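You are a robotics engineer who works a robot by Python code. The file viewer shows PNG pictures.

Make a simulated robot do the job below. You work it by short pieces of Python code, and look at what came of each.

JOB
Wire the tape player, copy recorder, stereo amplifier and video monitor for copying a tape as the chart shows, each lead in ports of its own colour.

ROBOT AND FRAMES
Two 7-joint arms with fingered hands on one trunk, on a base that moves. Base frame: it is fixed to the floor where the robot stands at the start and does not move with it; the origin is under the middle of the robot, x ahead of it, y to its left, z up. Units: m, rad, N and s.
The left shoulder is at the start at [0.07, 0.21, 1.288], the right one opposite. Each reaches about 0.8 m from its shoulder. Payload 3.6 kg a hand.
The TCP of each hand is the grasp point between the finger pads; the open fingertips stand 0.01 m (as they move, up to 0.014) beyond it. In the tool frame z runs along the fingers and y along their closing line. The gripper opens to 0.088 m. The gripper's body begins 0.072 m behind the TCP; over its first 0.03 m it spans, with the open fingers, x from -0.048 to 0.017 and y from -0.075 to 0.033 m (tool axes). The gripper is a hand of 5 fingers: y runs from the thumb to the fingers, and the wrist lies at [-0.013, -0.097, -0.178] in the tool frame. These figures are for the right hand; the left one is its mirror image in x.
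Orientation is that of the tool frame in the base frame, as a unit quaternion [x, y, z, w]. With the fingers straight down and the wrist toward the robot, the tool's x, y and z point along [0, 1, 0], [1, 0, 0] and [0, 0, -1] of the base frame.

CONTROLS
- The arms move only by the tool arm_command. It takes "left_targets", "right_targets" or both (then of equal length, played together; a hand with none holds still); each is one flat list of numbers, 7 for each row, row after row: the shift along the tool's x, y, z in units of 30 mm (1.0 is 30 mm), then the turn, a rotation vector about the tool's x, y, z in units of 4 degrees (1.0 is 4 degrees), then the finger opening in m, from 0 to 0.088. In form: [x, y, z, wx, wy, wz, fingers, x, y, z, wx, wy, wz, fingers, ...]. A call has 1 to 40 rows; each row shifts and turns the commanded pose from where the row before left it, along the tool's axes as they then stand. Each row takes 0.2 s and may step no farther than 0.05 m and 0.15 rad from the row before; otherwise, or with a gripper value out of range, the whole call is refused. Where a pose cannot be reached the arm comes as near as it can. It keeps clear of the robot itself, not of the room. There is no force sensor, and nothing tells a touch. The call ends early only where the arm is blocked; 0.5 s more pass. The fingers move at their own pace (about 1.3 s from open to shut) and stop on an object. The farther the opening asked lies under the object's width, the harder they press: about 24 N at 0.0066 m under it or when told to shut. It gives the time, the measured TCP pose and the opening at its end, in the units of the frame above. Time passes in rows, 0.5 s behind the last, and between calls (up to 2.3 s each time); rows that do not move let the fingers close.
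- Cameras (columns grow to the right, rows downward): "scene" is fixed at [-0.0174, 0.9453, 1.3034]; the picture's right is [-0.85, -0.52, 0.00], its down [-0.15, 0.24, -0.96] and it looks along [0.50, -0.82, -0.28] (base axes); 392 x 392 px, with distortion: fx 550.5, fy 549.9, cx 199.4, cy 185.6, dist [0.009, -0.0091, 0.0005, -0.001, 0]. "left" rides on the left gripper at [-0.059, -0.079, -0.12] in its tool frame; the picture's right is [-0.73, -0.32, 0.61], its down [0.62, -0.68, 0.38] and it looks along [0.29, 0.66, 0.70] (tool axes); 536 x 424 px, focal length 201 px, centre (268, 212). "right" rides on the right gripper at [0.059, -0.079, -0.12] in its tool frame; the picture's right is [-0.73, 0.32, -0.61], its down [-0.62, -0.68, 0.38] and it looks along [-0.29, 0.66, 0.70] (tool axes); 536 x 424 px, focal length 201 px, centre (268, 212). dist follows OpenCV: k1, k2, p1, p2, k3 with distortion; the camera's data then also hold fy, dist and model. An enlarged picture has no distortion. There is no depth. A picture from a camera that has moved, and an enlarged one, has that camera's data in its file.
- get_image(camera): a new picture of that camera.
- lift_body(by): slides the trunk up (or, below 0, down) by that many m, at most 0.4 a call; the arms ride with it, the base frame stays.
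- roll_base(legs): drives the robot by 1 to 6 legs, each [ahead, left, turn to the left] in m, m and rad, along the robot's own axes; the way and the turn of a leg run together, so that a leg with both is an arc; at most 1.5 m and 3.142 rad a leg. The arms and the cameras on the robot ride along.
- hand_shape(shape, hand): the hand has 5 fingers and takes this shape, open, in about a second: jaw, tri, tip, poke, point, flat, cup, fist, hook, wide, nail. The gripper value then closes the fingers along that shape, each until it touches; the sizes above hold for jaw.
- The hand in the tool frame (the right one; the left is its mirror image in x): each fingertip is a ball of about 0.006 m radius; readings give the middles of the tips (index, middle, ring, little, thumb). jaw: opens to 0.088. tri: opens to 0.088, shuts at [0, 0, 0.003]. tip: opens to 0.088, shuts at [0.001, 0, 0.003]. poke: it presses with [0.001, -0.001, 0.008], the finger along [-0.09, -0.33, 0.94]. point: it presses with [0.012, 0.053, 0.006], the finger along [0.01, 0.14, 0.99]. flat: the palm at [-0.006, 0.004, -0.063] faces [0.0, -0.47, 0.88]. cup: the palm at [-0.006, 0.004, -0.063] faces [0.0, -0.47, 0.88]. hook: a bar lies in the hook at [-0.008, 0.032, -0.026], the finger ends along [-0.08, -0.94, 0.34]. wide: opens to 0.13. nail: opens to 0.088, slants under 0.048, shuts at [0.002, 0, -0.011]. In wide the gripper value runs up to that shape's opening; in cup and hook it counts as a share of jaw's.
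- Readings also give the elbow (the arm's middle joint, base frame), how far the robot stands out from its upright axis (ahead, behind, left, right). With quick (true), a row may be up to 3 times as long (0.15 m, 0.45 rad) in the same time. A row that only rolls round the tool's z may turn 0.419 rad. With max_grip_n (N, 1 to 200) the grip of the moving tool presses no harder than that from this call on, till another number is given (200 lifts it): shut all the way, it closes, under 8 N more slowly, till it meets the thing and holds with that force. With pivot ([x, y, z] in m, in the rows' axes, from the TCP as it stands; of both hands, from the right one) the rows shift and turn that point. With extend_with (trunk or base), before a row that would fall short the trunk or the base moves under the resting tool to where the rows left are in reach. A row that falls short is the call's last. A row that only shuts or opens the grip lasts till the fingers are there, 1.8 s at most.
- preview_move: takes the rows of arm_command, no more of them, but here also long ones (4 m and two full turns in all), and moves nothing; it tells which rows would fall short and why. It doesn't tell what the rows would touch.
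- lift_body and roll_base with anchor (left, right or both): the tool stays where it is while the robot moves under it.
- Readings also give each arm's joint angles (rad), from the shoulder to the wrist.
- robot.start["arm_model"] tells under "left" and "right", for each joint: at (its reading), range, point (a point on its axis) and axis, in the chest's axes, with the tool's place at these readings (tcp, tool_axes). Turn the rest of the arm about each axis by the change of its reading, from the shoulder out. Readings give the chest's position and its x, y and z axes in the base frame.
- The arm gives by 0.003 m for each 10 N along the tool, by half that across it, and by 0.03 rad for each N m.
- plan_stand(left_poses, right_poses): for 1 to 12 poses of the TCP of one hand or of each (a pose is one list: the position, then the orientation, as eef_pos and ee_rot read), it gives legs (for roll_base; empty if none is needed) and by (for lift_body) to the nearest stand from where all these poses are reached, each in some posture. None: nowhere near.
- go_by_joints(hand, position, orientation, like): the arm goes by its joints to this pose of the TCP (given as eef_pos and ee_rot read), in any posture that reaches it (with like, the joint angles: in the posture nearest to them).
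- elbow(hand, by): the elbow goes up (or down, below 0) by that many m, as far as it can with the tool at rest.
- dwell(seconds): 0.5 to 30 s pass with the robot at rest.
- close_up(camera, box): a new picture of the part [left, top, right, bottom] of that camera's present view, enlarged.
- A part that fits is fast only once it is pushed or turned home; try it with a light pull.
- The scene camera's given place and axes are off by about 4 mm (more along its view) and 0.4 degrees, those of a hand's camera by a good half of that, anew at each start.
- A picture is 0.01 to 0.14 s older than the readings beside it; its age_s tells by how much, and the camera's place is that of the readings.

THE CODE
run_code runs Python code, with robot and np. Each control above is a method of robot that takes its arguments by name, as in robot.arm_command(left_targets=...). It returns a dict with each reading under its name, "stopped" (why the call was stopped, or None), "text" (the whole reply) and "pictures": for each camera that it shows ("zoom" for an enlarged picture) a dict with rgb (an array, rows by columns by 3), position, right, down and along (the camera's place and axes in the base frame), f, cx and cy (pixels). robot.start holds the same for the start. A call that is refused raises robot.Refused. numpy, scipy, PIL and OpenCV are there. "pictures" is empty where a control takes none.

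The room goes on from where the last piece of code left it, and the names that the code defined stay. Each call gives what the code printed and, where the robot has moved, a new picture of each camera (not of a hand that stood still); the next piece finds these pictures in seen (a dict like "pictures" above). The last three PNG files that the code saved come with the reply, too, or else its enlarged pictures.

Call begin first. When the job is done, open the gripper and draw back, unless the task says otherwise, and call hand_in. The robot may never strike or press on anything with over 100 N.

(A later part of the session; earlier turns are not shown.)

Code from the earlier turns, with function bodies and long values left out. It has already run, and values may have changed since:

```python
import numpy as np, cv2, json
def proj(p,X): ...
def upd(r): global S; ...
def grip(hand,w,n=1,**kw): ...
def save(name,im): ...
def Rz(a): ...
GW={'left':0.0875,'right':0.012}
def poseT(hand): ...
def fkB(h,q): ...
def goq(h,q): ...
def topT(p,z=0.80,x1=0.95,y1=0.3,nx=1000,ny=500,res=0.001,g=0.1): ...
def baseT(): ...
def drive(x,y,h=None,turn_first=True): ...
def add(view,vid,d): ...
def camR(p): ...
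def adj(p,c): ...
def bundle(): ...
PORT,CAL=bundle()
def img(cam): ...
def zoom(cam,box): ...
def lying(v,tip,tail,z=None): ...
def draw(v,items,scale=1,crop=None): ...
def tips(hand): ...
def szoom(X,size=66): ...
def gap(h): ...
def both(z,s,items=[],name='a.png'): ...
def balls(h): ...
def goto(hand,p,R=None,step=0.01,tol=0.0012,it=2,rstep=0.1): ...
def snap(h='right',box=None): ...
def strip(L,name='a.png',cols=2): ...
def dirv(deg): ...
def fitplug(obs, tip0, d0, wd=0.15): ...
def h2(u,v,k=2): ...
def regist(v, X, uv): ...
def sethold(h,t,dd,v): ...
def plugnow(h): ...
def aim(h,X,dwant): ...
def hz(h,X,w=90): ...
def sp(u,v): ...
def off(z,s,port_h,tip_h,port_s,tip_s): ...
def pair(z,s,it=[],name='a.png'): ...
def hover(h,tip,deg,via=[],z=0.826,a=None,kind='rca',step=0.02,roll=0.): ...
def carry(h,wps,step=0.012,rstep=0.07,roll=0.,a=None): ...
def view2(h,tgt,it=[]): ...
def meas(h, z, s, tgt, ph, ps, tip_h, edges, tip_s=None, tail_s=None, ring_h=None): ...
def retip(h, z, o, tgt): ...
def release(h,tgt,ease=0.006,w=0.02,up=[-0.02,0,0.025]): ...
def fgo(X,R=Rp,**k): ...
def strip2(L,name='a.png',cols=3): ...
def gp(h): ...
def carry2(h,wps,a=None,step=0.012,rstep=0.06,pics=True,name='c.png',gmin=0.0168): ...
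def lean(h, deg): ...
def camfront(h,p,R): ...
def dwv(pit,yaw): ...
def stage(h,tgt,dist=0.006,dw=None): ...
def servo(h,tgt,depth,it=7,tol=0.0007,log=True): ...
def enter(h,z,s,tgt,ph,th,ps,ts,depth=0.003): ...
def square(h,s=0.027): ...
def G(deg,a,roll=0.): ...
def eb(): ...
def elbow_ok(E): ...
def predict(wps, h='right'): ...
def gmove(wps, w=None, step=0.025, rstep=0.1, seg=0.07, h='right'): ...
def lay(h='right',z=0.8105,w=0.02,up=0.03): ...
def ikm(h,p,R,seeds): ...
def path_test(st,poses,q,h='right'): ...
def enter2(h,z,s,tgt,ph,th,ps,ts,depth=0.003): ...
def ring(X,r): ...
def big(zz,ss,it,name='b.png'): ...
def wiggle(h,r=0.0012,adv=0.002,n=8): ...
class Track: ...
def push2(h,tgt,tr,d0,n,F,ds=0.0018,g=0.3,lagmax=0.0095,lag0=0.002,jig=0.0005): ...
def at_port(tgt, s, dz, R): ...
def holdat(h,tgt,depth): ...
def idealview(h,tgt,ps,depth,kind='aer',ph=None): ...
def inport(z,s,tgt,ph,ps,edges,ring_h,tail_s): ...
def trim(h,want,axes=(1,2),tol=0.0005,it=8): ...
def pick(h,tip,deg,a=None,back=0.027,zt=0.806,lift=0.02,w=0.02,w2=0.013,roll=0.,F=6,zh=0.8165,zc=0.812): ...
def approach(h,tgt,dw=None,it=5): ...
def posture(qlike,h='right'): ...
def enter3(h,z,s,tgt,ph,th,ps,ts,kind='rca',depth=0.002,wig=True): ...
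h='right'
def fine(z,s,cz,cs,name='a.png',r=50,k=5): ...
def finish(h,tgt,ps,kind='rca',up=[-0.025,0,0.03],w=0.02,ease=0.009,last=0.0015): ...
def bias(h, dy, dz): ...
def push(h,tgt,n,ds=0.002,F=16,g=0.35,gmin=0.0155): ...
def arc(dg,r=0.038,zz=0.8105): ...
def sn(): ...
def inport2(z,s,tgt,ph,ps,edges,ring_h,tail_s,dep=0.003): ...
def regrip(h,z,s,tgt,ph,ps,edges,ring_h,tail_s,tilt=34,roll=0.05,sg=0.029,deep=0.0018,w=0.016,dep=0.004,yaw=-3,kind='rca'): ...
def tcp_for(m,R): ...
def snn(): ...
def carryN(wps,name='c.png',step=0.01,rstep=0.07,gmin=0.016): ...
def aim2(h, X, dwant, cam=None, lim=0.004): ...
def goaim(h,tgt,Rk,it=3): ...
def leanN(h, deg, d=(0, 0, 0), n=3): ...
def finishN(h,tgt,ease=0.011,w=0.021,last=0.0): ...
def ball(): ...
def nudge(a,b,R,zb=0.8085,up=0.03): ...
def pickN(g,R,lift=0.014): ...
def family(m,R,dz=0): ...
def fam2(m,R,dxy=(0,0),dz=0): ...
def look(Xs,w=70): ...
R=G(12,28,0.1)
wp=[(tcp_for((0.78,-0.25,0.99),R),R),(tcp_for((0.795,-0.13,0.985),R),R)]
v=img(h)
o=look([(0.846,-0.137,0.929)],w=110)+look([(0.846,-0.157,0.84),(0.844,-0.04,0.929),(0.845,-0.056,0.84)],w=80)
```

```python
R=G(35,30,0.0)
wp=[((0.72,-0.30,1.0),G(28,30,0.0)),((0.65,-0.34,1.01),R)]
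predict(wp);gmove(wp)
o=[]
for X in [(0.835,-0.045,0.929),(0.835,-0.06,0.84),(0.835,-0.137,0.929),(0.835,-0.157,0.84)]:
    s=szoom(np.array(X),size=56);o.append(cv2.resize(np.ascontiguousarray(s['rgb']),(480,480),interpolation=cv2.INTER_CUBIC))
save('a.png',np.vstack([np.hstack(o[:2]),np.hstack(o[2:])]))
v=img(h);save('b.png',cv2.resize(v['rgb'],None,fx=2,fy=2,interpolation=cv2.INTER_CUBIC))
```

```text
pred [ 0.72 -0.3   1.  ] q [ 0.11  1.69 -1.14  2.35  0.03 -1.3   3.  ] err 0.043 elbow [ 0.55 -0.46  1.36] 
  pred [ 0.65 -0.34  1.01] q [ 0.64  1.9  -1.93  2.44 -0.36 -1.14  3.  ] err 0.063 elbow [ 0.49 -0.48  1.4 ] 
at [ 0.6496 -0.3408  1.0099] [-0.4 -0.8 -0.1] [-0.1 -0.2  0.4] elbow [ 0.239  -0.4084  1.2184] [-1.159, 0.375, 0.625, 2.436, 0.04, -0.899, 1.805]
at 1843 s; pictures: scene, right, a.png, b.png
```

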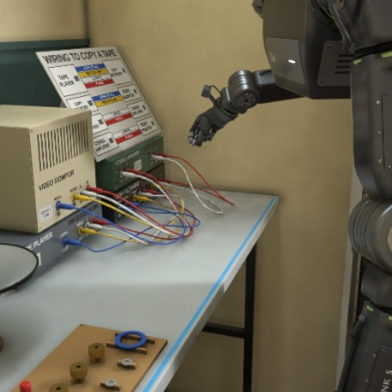

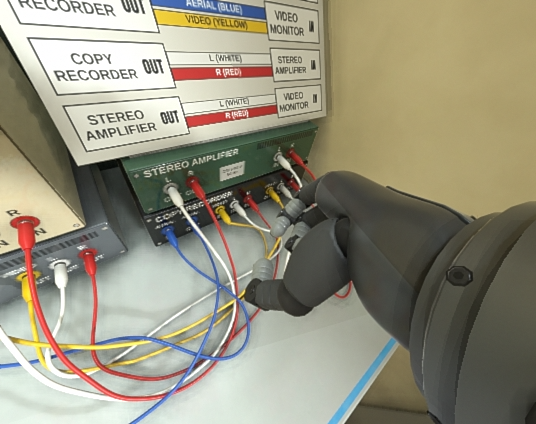

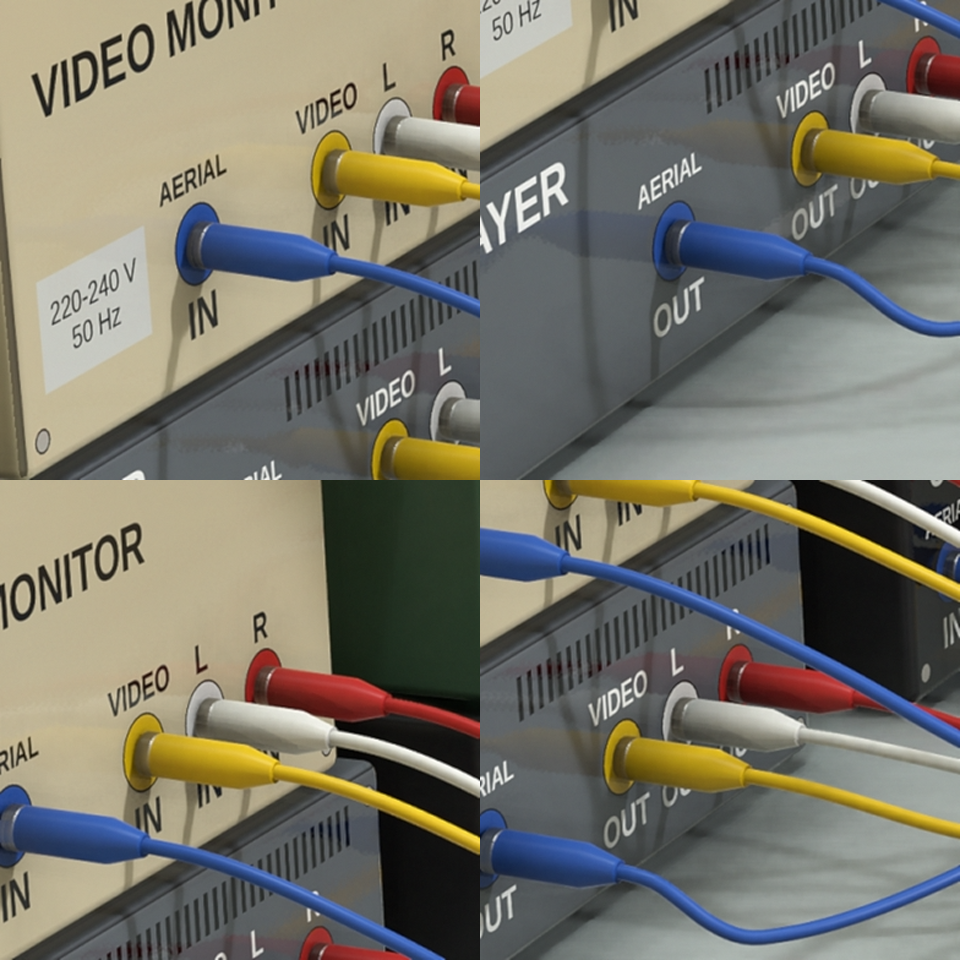

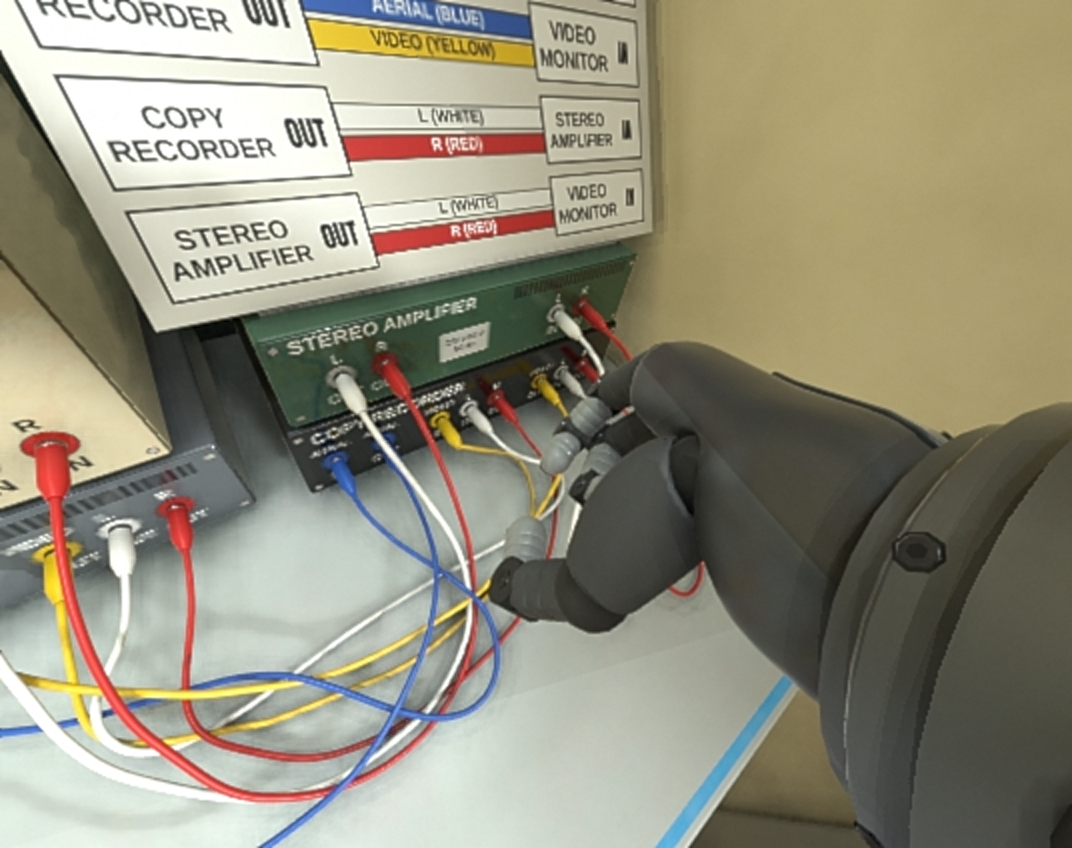

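```python
upd(robot.hand_shape(shape='jaw',hand='right'));GW[h]=0.07;grip(h,0.07)
b=baseT();dl=Rz(b[2]).T@np.array([-0.10,0.06,0])
r=upd(robot.roll_base(legs=[[float(dl[0]),float(dl[1]),0]]));print(r['stopped'],baseT(),poseT(h)[0]);eb()
upd(robot.dwell(seconds=5))
s=img('scene');s0=robot.start['pictures']['scene']
save('a.png',cv2.resize(np.hstack([s0['rgb'],s['rgb']]),None,fx=1.7,fy=1.7,interpolation=cv2.INTER_CUBIC))
save('b.png',cv2.resize(zoom('scene',[30,130,250,270])['rgb'],None,fx=2.5,fy=2.5,interpolation=cv2.INTER_CUBIC))
```

```text
None [0.1528 0.0341 0.4621] [ 0.5526 -0.283   1.0087]
elbow [ 0.1412 -0.3448  1.2177] [-1.154, 0.375, 0.621, 2.431, 0.038, -0.899, 1.805]
at 1853 s; pictures: scene, right, left, a.png, b.png
```

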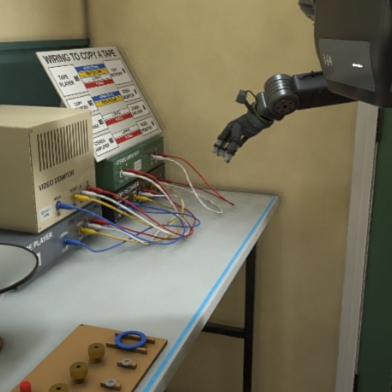

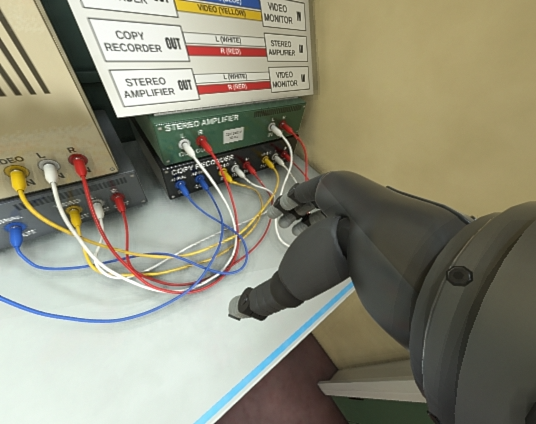

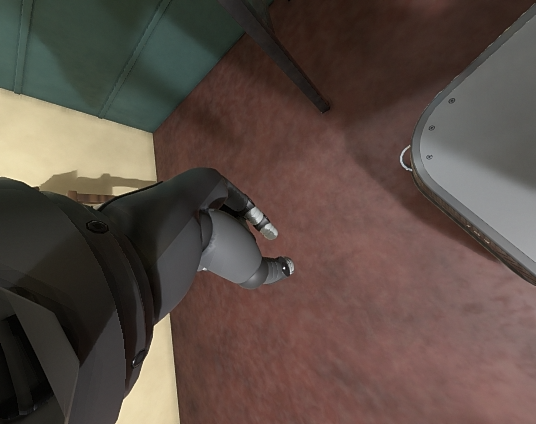

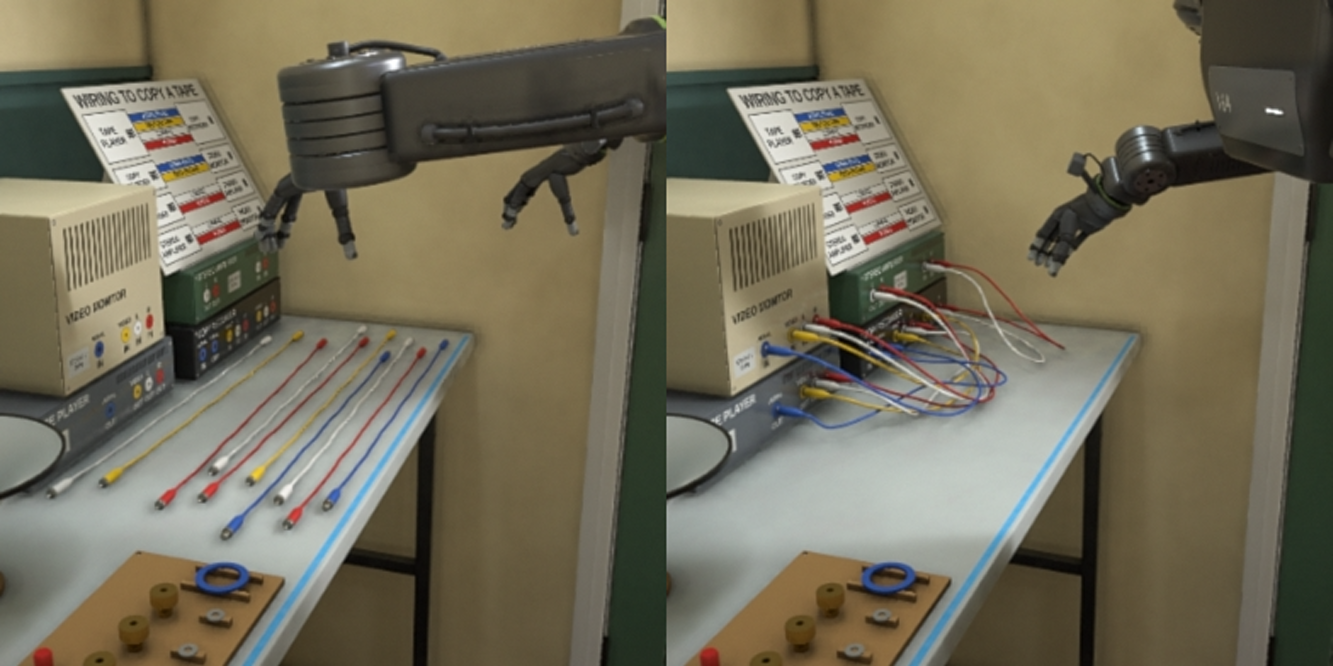

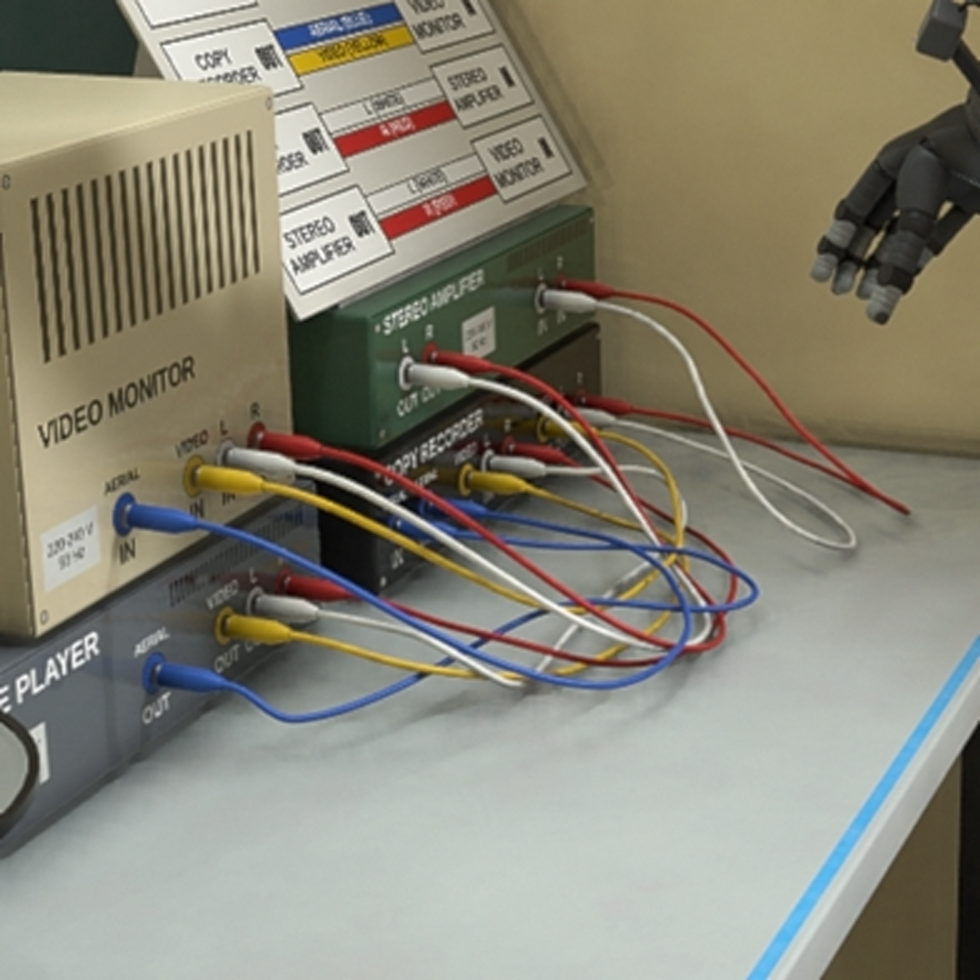

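Request:
hand_in()

```text
Handed in.
```

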